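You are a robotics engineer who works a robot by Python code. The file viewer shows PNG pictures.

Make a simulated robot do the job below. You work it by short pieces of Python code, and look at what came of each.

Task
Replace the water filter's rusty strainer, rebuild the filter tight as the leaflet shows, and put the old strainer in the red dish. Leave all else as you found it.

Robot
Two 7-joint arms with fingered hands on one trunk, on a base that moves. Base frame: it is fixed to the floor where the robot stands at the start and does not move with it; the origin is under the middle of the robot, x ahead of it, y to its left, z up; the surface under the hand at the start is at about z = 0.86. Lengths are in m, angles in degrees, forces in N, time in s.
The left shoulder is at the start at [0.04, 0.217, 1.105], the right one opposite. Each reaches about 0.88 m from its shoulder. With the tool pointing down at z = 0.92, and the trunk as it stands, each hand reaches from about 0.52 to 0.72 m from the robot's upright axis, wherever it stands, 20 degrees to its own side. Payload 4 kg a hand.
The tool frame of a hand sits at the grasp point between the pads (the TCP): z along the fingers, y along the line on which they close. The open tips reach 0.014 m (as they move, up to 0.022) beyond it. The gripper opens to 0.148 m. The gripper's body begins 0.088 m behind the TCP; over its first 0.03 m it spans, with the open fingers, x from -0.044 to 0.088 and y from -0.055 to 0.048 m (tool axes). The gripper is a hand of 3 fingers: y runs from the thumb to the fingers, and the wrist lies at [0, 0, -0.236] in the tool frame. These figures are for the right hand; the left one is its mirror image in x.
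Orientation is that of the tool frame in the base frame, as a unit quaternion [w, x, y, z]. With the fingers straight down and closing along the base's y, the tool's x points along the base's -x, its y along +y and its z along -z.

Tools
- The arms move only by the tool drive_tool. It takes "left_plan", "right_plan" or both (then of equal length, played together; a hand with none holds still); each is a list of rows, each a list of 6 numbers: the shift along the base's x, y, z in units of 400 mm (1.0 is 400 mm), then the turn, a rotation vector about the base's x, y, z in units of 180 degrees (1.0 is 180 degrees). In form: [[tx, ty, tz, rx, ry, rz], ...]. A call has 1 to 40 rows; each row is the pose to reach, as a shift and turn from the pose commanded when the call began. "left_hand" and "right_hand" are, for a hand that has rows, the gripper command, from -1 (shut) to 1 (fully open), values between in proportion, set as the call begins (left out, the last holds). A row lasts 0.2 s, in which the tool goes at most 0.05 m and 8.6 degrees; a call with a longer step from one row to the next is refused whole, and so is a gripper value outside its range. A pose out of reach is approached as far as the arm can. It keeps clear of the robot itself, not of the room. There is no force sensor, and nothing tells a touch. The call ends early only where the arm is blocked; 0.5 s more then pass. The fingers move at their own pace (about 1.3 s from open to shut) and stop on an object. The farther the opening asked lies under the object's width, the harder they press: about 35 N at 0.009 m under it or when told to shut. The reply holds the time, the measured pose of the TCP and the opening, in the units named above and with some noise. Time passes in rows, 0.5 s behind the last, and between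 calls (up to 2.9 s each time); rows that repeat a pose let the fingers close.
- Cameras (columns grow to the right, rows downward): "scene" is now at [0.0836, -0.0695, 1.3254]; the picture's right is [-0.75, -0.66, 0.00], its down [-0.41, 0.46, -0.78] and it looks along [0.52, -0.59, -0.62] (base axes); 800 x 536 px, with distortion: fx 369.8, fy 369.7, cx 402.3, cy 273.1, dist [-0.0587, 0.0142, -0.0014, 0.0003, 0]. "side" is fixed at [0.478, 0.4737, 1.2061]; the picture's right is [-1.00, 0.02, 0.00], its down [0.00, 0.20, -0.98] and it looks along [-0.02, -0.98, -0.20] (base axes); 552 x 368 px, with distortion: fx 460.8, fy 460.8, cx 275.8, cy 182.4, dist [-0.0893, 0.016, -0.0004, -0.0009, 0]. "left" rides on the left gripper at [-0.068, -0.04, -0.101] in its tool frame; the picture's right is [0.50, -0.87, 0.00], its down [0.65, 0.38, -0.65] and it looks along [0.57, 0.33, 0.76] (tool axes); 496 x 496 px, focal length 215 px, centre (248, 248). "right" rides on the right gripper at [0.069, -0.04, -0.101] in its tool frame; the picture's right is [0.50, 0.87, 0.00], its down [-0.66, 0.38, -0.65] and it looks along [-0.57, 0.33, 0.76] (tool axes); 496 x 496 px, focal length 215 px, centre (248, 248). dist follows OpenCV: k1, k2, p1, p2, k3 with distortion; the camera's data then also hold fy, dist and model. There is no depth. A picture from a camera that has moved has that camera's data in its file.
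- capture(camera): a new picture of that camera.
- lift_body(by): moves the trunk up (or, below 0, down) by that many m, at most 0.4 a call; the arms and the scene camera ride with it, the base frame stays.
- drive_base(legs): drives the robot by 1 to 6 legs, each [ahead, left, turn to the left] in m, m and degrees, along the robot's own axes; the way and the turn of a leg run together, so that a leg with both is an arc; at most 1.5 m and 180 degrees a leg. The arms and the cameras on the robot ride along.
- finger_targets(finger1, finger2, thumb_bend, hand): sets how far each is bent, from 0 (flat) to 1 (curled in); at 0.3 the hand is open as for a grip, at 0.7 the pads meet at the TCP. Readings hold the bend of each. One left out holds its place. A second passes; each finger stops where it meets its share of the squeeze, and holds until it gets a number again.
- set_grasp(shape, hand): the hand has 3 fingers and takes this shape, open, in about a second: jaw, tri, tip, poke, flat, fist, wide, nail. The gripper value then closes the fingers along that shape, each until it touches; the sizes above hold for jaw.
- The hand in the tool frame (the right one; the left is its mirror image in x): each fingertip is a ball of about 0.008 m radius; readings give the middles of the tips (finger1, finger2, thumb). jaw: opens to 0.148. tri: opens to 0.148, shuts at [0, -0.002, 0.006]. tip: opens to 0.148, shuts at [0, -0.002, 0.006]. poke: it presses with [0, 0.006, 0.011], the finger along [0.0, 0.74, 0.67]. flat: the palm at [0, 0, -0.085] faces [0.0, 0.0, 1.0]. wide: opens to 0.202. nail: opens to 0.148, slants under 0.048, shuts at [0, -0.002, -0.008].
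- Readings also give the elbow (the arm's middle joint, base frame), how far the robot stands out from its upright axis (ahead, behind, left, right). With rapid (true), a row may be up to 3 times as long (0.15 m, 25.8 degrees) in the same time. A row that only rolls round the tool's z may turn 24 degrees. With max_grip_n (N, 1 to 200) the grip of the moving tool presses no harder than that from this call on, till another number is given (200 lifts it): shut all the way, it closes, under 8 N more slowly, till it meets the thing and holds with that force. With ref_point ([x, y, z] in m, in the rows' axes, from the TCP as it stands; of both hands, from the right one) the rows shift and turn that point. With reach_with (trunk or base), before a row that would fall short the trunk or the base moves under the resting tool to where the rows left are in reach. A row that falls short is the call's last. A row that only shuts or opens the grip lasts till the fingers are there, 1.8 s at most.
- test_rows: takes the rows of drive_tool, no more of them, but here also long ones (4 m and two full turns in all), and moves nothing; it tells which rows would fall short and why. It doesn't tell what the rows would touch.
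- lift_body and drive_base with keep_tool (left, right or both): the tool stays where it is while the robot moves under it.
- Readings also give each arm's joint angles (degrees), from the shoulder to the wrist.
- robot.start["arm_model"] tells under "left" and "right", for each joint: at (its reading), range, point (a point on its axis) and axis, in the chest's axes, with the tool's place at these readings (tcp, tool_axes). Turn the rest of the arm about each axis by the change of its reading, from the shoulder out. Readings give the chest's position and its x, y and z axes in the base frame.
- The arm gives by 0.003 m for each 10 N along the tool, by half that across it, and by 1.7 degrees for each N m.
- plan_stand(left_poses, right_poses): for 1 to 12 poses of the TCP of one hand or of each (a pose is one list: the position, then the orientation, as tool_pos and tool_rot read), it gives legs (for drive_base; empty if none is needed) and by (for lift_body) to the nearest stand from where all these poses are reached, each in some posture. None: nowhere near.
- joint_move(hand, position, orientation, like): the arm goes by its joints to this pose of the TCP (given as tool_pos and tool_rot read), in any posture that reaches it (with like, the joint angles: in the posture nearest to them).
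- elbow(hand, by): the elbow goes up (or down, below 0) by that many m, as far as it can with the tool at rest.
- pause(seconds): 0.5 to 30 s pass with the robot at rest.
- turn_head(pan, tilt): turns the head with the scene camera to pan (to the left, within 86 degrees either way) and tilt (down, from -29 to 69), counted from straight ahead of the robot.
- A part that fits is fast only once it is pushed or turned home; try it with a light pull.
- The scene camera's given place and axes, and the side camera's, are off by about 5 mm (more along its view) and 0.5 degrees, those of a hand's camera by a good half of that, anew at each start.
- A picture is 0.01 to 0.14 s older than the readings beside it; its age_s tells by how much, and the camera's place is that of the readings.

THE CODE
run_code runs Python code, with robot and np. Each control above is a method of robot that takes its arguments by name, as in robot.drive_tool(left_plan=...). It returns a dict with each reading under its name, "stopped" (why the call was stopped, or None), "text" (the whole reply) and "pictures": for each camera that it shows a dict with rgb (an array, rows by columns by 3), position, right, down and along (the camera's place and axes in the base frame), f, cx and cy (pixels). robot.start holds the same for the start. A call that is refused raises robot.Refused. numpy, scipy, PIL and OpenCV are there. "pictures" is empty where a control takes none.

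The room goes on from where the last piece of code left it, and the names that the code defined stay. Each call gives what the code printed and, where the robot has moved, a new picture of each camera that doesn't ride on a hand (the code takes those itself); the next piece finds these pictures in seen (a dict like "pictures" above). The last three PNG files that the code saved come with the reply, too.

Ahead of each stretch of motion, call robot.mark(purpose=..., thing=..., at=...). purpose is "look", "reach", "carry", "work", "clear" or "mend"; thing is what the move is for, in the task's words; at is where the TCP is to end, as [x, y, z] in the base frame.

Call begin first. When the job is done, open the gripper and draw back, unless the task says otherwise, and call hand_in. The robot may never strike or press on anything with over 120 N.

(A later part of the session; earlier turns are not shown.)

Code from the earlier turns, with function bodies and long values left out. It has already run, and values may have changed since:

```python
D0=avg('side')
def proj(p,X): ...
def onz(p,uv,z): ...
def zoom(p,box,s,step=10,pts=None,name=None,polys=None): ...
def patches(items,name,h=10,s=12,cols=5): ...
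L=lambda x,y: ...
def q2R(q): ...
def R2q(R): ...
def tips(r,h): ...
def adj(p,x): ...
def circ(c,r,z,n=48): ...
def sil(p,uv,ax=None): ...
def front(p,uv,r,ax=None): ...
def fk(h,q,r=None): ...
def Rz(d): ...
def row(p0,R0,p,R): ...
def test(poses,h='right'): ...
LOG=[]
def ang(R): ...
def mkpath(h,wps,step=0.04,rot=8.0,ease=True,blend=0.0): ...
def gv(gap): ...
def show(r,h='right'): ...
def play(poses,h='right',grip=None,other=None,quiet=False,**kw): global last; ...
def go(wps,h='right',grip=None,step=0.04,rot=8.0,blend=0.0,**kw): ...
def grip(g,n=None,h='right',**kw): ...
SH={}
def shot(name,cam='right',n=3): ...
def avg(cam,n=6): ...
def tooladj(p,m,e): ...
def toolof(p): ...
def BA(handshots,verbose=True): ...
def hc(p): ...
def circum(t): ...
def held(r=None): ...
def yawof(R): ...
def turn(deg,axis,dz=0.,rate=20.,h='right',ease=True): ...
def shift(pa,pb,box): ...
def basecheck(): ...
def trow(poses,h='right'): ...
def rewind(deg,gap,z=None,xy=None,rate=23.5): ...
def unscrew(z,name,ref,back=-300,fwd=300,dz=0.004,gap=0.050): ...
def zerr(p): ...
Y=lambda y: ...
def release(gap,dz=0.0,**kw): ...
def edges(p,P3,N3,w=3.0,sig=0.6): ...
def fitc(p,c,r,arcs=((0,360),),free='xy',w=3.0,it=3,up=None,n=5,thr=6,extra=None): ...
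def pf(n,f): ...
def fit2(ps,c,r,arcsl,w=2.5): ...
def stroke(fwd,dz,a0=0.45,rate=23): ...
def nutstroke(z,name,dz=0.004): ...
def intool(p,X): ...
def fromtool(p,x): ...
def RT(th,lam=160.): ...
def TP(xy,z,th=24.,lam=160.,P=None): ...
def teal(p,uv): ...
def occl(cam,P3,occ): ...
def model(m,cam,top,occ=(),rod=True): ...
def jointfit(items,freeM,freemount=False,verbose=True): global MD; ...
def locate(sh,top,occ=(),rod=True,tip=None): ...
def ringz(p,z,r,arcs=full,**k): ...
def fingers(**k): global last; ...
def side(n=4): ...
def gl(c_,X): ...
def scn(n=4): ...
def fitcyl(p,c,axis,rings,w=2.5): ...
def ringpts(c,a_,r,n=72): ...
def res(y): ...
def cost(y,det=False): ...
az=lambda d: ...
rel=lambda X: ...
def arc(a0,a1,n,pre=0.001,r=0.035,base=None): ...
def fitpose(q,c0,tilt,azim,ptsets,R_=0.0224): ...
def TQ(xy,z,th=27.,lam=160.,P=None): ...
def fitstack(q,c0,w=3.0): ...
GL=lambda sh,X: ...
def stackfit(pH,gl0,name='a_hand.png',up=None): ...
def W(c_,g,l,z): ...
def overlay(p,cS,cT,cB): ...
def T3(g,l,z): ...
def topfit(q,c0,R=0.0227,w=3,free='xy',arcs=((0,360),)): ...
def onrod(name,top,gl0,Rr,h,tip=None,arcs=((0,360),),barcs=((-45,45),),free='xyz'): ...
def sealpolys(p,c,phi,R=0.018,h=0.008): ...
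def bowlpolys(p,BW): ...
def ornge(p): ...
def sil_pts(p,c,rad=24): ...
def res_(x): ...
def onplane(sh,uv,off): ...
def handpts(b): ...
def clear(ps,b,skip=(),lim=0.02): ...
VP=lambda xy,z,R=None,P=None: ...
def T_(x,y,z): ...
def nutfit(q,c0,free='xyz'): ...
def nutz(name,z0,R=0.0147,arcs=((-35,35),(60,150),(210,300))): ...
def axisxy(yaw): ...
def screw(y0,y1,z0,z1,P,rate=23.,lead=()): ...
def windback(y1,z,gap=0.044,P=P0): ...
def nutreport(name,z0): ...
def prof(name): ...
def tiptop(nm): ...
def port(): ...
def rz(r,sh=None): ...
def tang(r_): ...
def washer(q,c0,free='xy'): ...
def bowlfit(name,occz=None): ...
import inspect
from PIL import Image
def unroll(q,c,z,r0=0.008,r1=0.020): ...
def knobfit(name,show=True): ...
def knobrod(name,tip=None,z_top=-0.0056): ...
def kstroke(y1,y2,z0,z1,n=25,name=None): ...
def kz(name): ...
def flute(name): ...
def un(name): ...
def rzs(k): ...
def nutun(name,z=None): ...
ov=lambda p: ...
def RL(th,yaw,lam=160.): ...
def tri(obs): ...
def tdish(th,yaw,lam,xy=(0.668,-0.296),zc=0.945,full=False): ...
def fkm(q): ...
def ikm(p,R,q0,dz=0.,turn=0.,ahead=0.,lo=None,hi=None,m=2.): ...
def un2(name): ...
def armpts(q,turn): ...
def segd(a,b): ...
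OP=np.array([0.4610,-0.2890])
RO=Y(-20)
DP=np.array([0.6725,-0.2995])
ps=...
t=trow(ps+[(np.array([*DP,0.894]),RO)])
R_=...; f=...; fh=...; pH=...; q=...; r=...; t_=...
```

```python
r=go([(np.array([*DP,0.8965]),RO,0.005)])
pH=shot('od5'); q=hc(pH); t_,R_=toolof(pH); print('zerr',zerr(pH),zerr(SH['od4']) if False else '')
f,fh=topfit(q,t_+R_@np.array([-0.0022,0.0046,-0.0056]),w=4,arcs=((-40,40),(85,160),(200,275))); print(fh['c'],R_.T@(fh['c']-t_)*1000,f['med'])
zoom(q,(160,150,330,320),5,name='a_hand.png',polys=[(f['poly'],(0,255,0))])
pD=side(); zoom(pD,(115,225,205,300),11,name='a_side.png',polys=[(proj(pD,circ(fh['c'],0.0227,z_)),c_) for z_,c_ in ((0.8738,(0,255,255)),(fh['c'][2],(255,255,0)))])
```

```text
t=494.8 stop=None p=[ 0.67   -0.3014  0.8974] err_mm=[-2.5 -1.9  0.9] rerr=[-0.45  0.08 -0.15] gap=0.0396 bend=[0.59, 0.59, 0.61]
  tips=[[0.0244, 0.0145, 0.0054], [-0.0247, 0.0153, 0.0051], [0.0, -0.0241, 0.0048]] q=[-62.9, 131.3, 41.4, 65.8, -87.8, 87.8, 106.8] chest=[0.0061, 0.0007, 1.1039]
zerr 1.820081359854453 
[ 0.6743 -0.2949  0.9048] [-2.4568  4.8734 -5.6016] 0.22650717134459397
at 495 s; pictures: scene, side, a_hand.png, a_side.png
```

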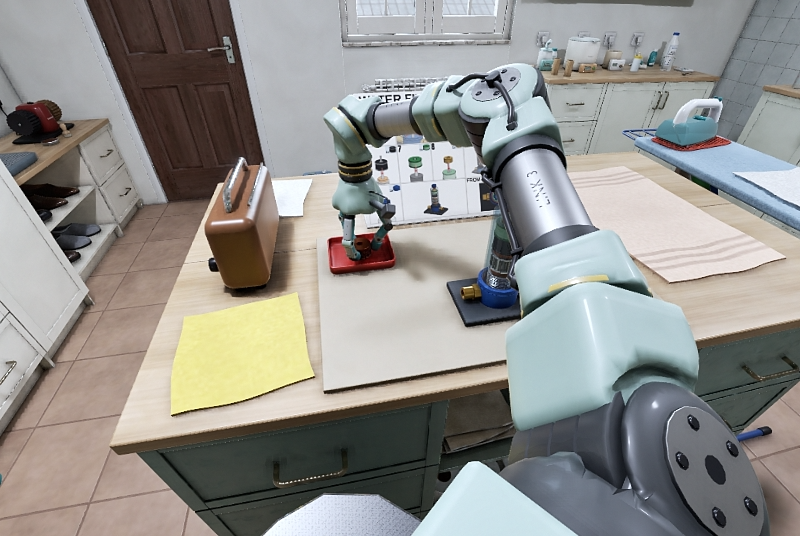

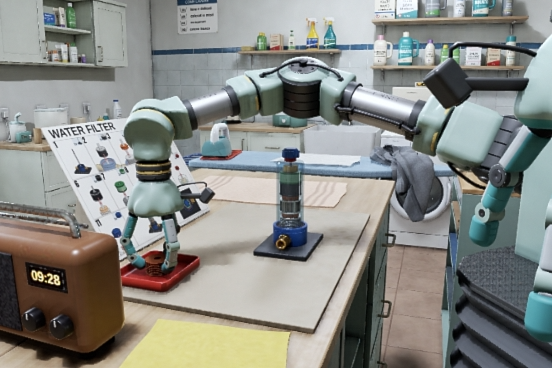

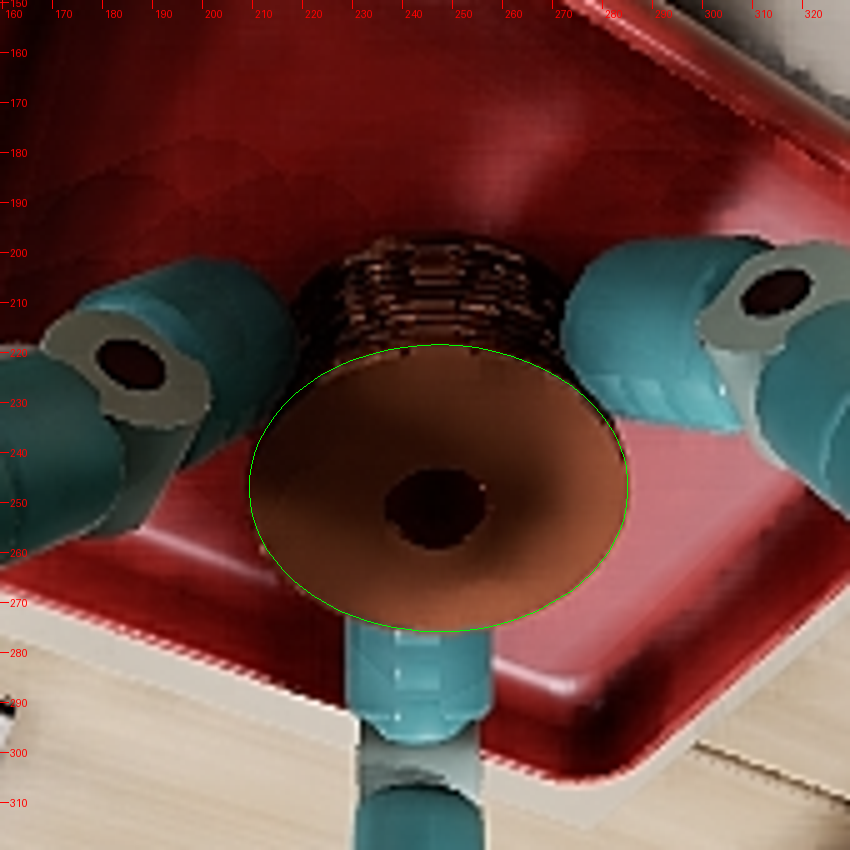

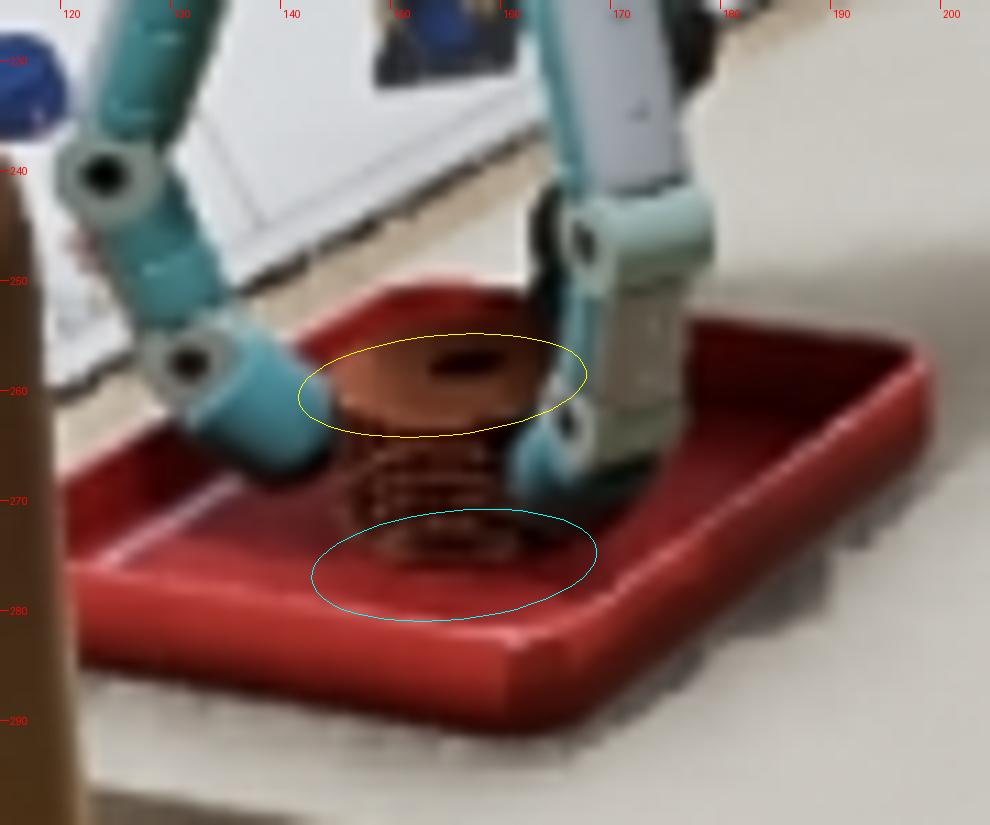

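```python
r=go([(np.array([*DP,0.8935]),RO,0.002)])
pH=shot('od6'); q=hc(pH); t_,R_=toolof(pH); print('zerr',zerr(pH))
f,fh=topfit(q,t_+R_@np.array([-0.0022,0.0046,-0.0056]),w=4,arcs=((-40,40),(85,160),(200,275))); print(fh['c'],R_.T@(fh['c']-t_)*1000,f['med'])
pD2=side(); print(shift(pD,pD2,(146,254,162,264)),shift(pD,pD2,(120,230,135,262)))
zoom(pD2,(115,225,205,300),11,name='a_side.png',polys=[(proj(pD,circ(fh['c'],0.0227,z_)),c_) for z_,c_ in ((0.8738,(0,255,255)),(fh['c'][2],(255,255,0)))])
```

```text
t=495.6 stop=None p=[ 0.6712 -0.3001  0.8951] err_mm=[-1.3 -0.6  1.6] rerr=[-0.23  0.04 -0.28] gap=0.0395 bend=[0.59, 0.59, 0.61]
  tips=[[0.0244, 0.0145, 0.0054], [-0.0247, 0.0153, 0.0051], [0.0, -0.0241, 0.0048]] q=[-63.3, 131.3, 41.5, 65.7, -87.6, 87.4, 106.9] chest=[0.0057, 0.0008, 1.1039]
zerr 2.3232692256527354
[ 0.6754 -0.2964  0.9021] [-2.7768  4.8345 -5.6008] 0.2665396880175265
[0.97 1.3 ] [0.04 1.18]
at 496 s; pictures: scene, side, a_side.png
```

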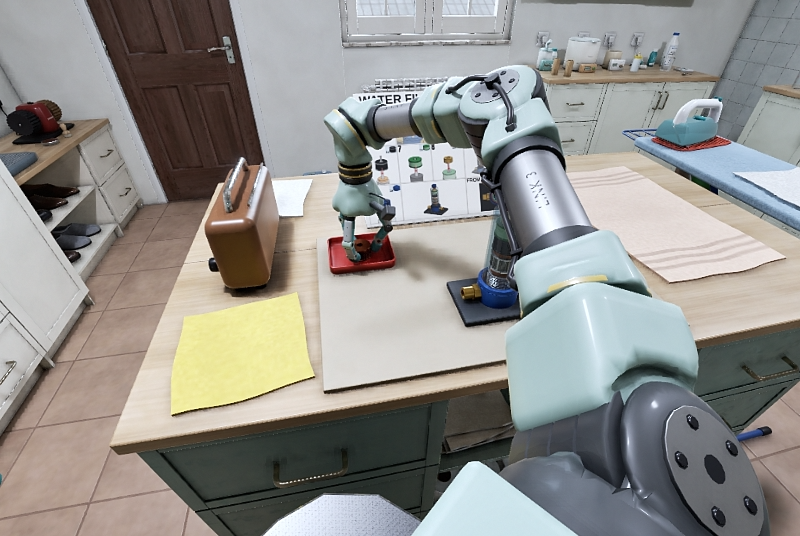

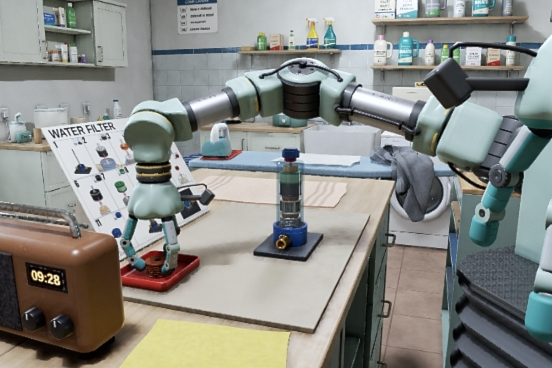

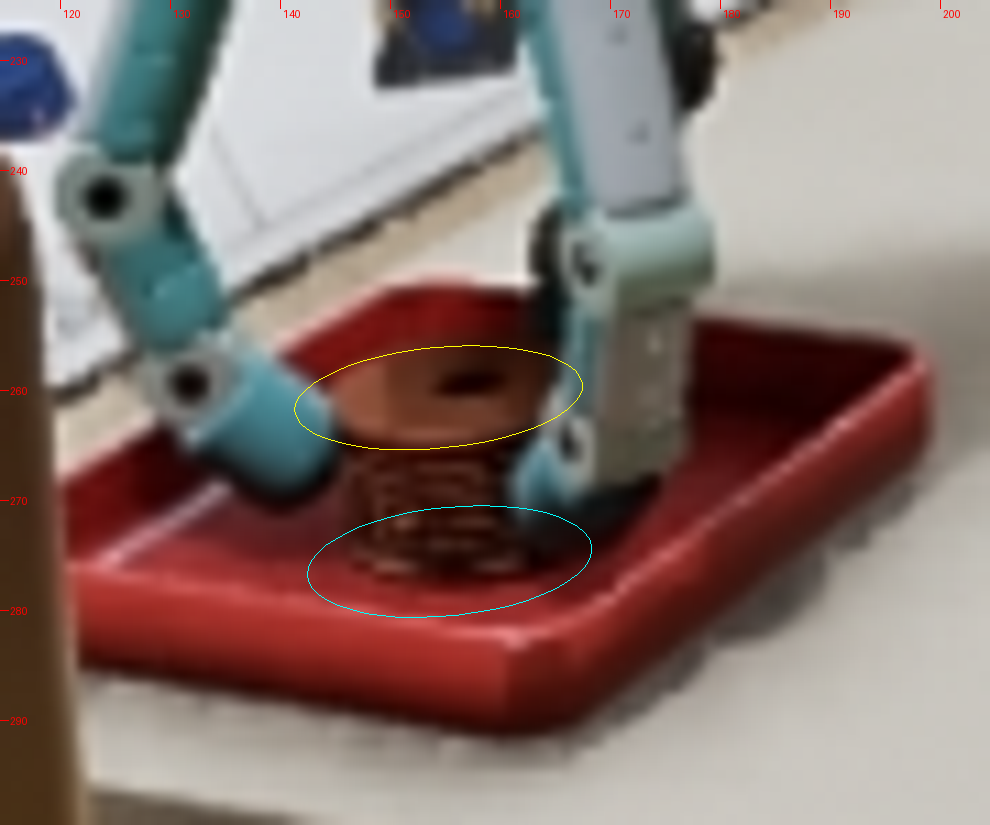

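```python
robot.mark(purpose="clear",thing="old strainer in the red dish",at=[0.56,-0.27,1.04])
r=release(0.057,-0.0008)
pD3=side(); print(shift(pD2,pD3,(146,254,162,264)))
zoom(pD3,(115,225,205,300),11,name='a_side.png')
ps=mkpath('right',[(np.array([*DP,0.94]),RO,0.02),(np.array([0.65,-0.293,0.985]),RO),(np.array([0.555,-0.255,1.05]),RO)],0.04,8,blend=0.8)
print(trow(ps),clear(ps,[0.55]*3,skip=('old',),lim=0.08))
```

```text
[-0.06  0.01]
every row is in reach
right fingertips at the last pose, as now bent (base frame): [[0.529, -0.228, 1.044], [0.589, -0.249, 1.045], [0.54, -0.29, 1.045]] {'mat': (np.float64(11.2), 0, 'f1')}
at 497 s; pictures: scene, side, a_side.png
```

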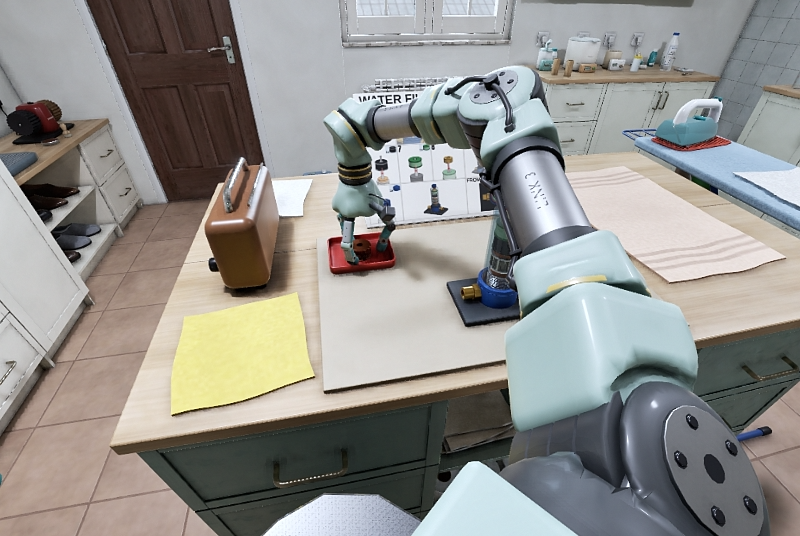

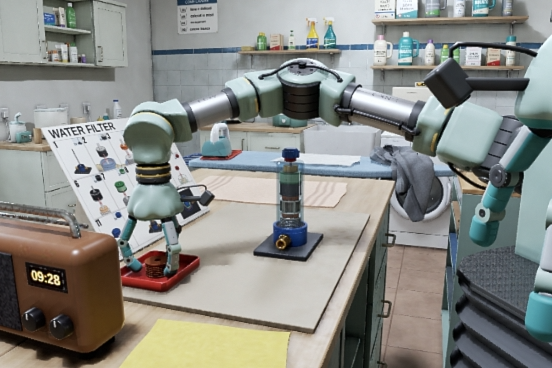

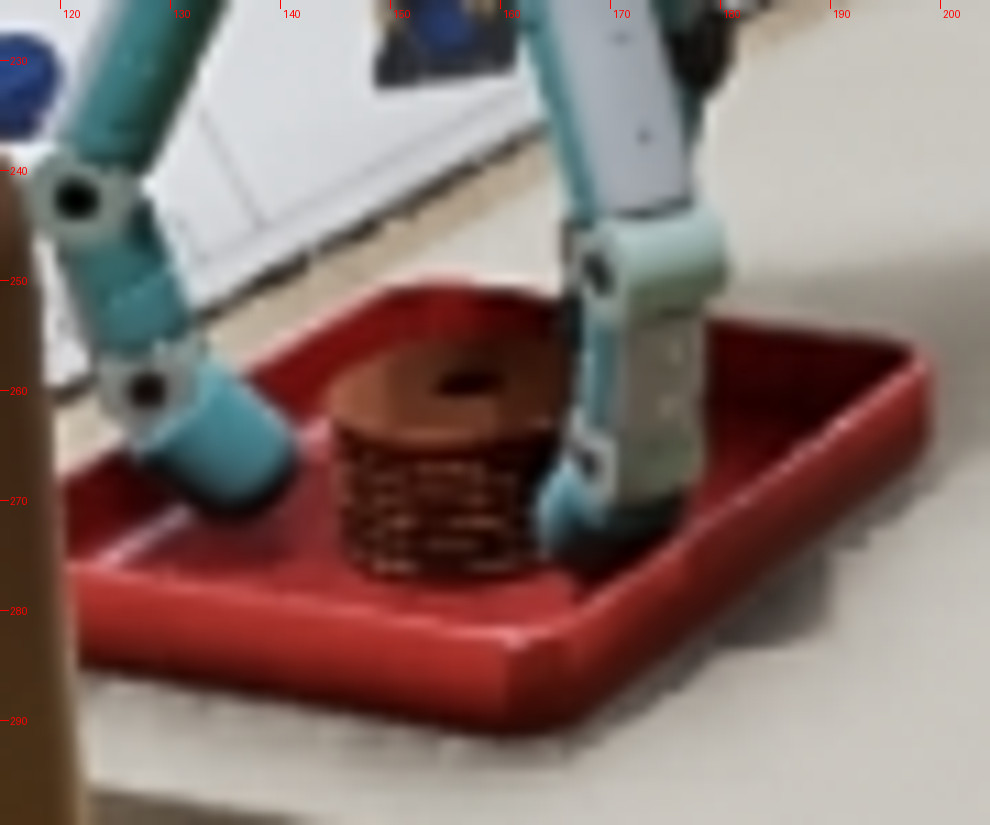

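```python
robot.mark(purpose="clear",thing="old strainer in the red dish",at=[0.52,-0.235,1.08])
r=go([(np.array([*DP,0.945]),RO,0.025)],quiet=True)
ps=mkpath('right',[(np.array([0.64,-0.293,0.995]),RO),(np.array([0.52,-0.235,1.08]),RO)],0.04,8,blend=0.8)
t=trow(ps); print(t,clear(ps,[0.3]*3,skip=('old',),lim=0.1))
if 'every row' in t: r=play(ps,grip=1.0,max_grip_n=200)
pD=side(); pS=avg('scene',3)
S0=robot.start['pictures']['side']['rgb'].astype(np.float32); S1=pD['rgb'].astype(np.float32)
Image.fromarray(np.clip(np.vstack([S0,S1]),0,255).astype(np.uint8)).resize((1104,1472),Image.BICUBIC).save('a_side.png')
zoom(pS,(310,70,580,345),5,name='a_scene.png')
for nm,b in (('radio',(10,240,115,340)),('leaflet',(45,120,130,200)),('dish',(150,278,200,294)),('yellow cloth',(140,318,295,345)),('mat corner',(290,310,335,338)),('base',(252,244,325,263))):
    print(nm,shift(D0,pD,b))
```

```text
every row is in reach
right fingertips at the last pose, as now bent (base frame): [[0.494, -0.208, 1.074], [0.554, -0.229, 1.075], [0.505, -0.27, 1.075]] {'mat': (np.float64(68.7), 0, 'f1')}
t=500.0 stop=None p=[ 0.5164 -0.2362  1.0797] err_mm=[-3.6 -1.2 -0.3] rerr=[-0.45  0.08 -0.28] gap=0.1475 bend=[0.29, 0.3, 0.3]
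  tips=[[0.0713, 0.041, 0.0066], [-0.0701, 0.0411, 0.0068], [-0.0002, -0.0825, 0.0051]] q=[-27.3, 127.7, 38.6, 99.8, -92.0, 108.7, 122.9] chest=[0.0037, 0.0009, 1.104]
radio [ 0.06 -0.01]
leaflet [-0. -0.]
dish [-0.15  0.09]
yellow cloth [0.1  0.02]
mat corner [ 0.47 -0.12]
base [1.05 0.09]
at 500 s; pictures: scene, side, a_side.png, a_scene.png
```

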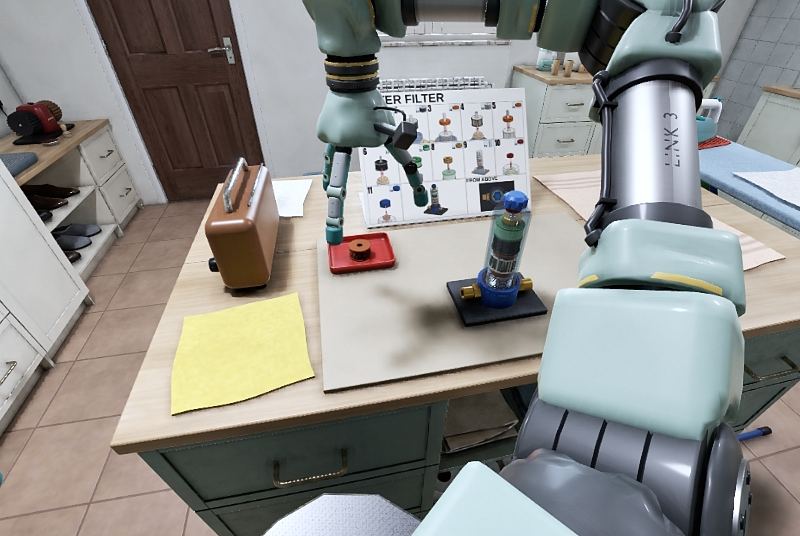

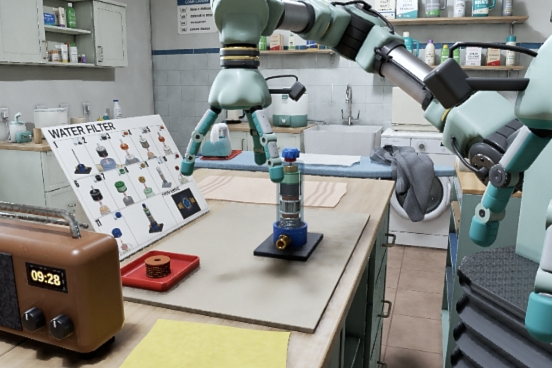

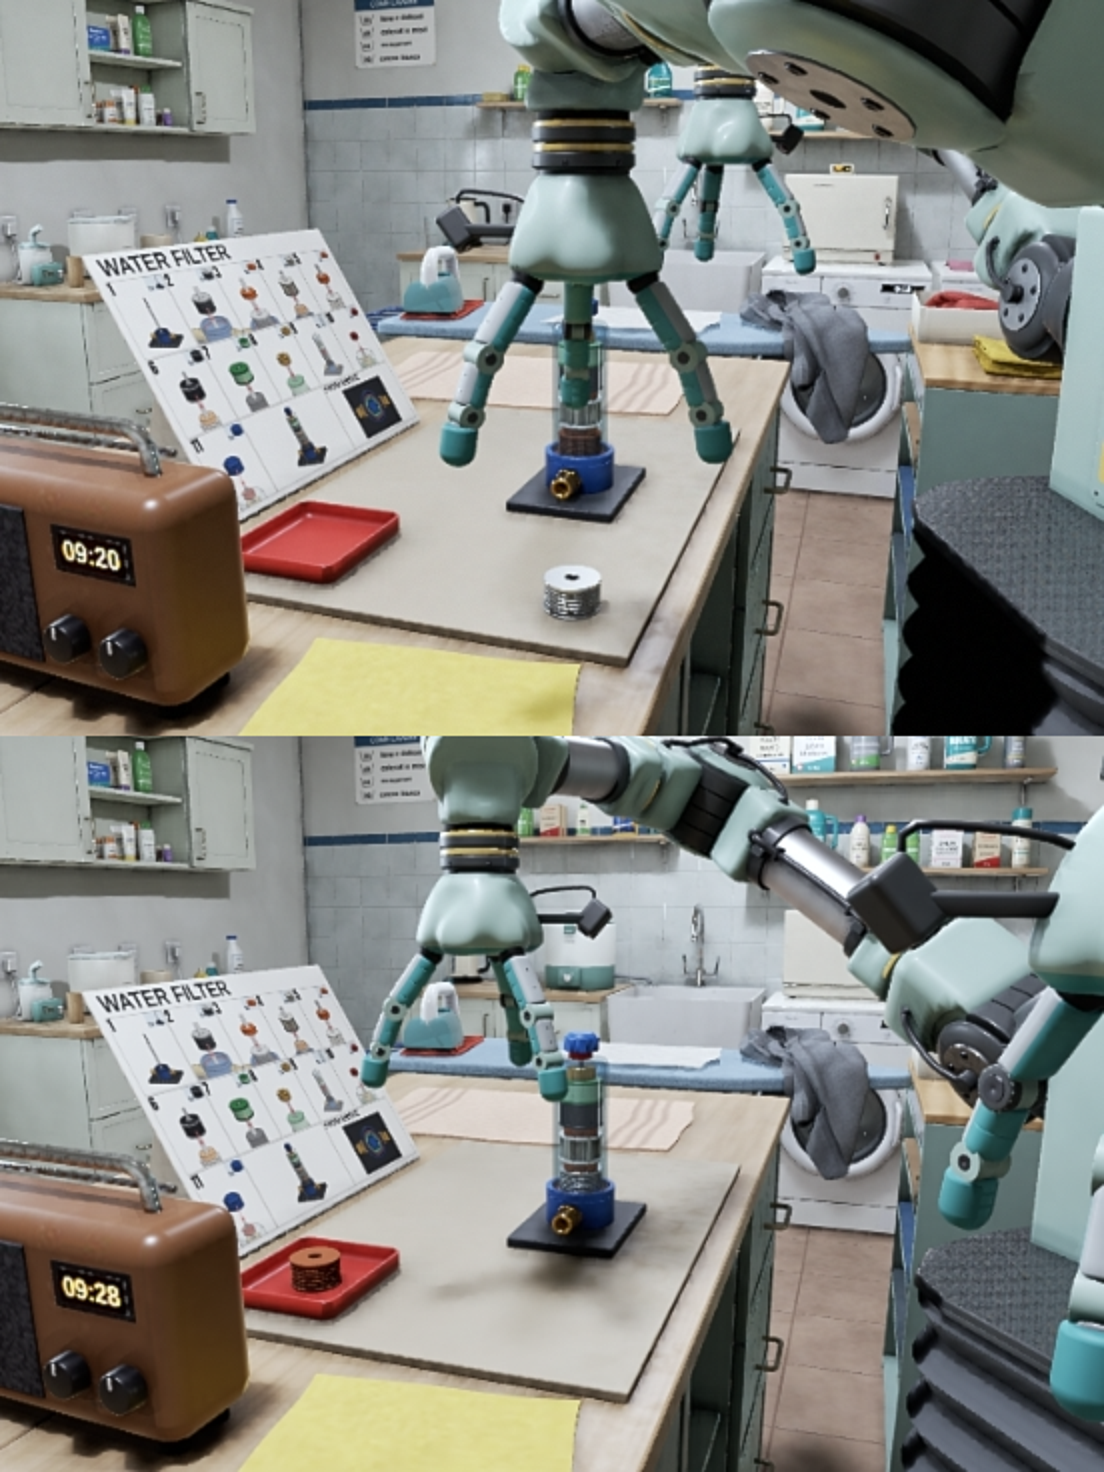

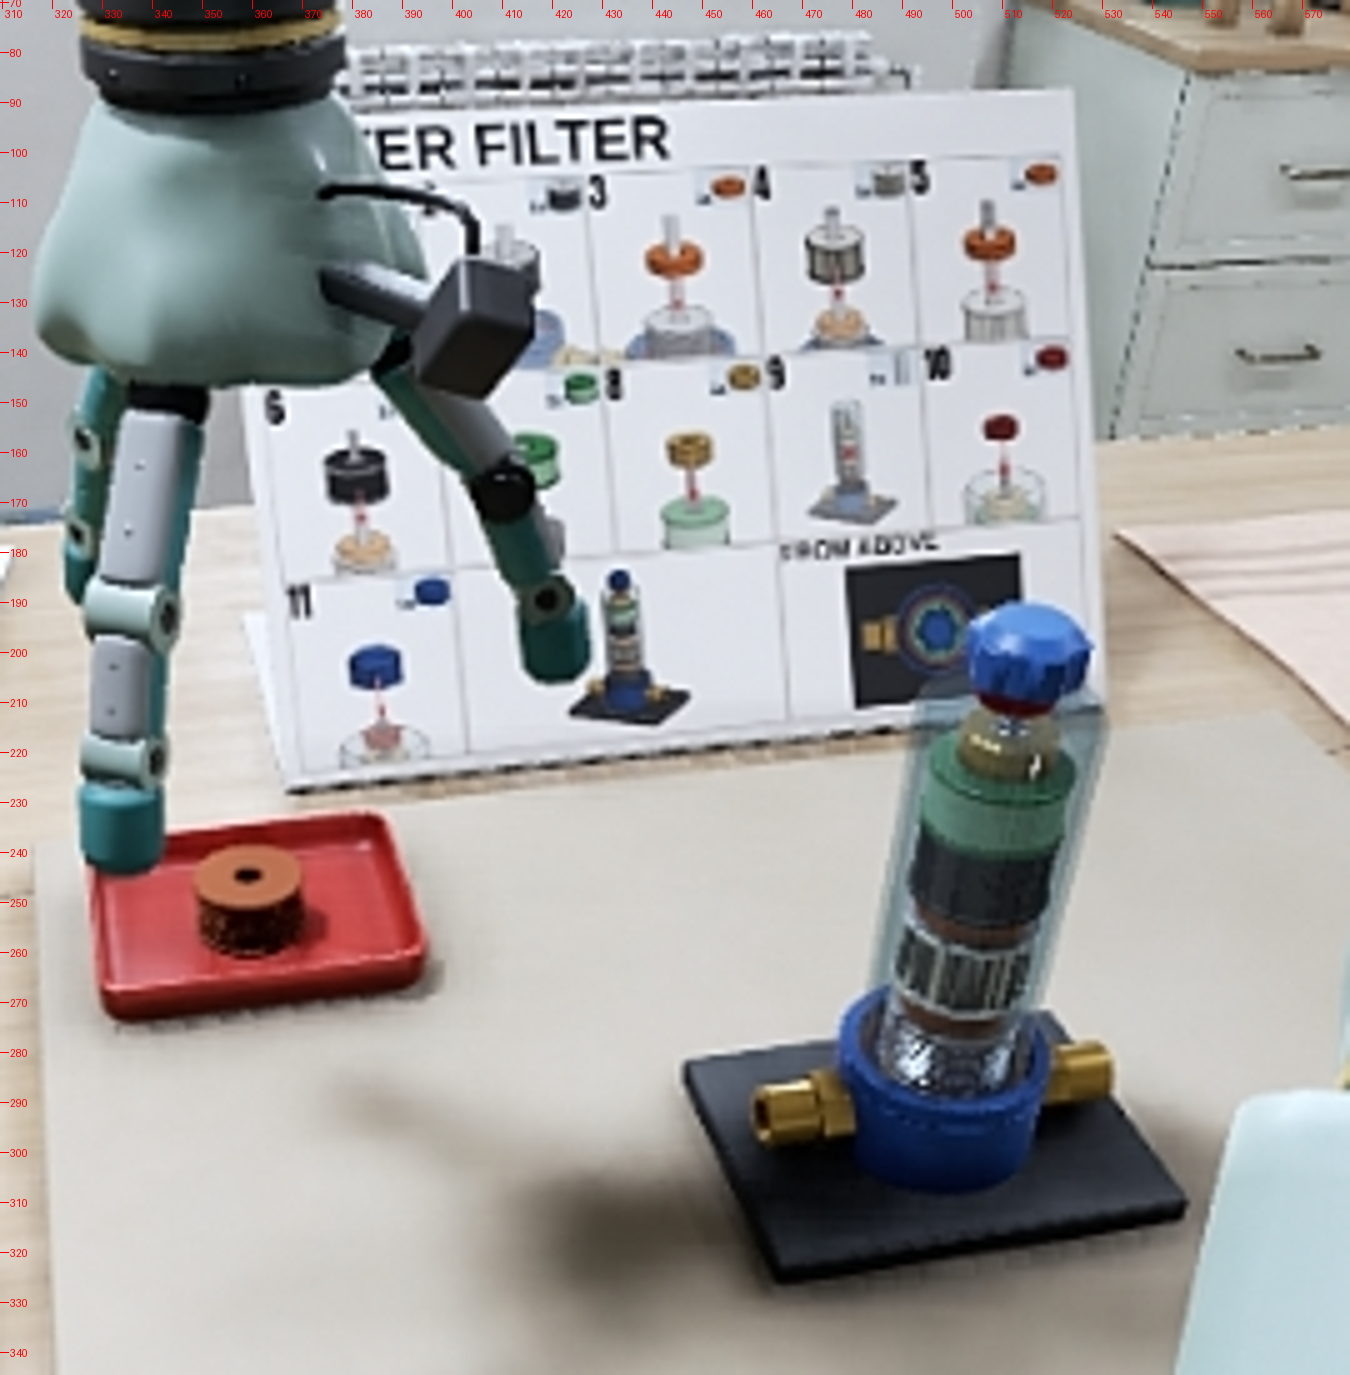

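Request:
hand_in()

```text
Handed in.
```

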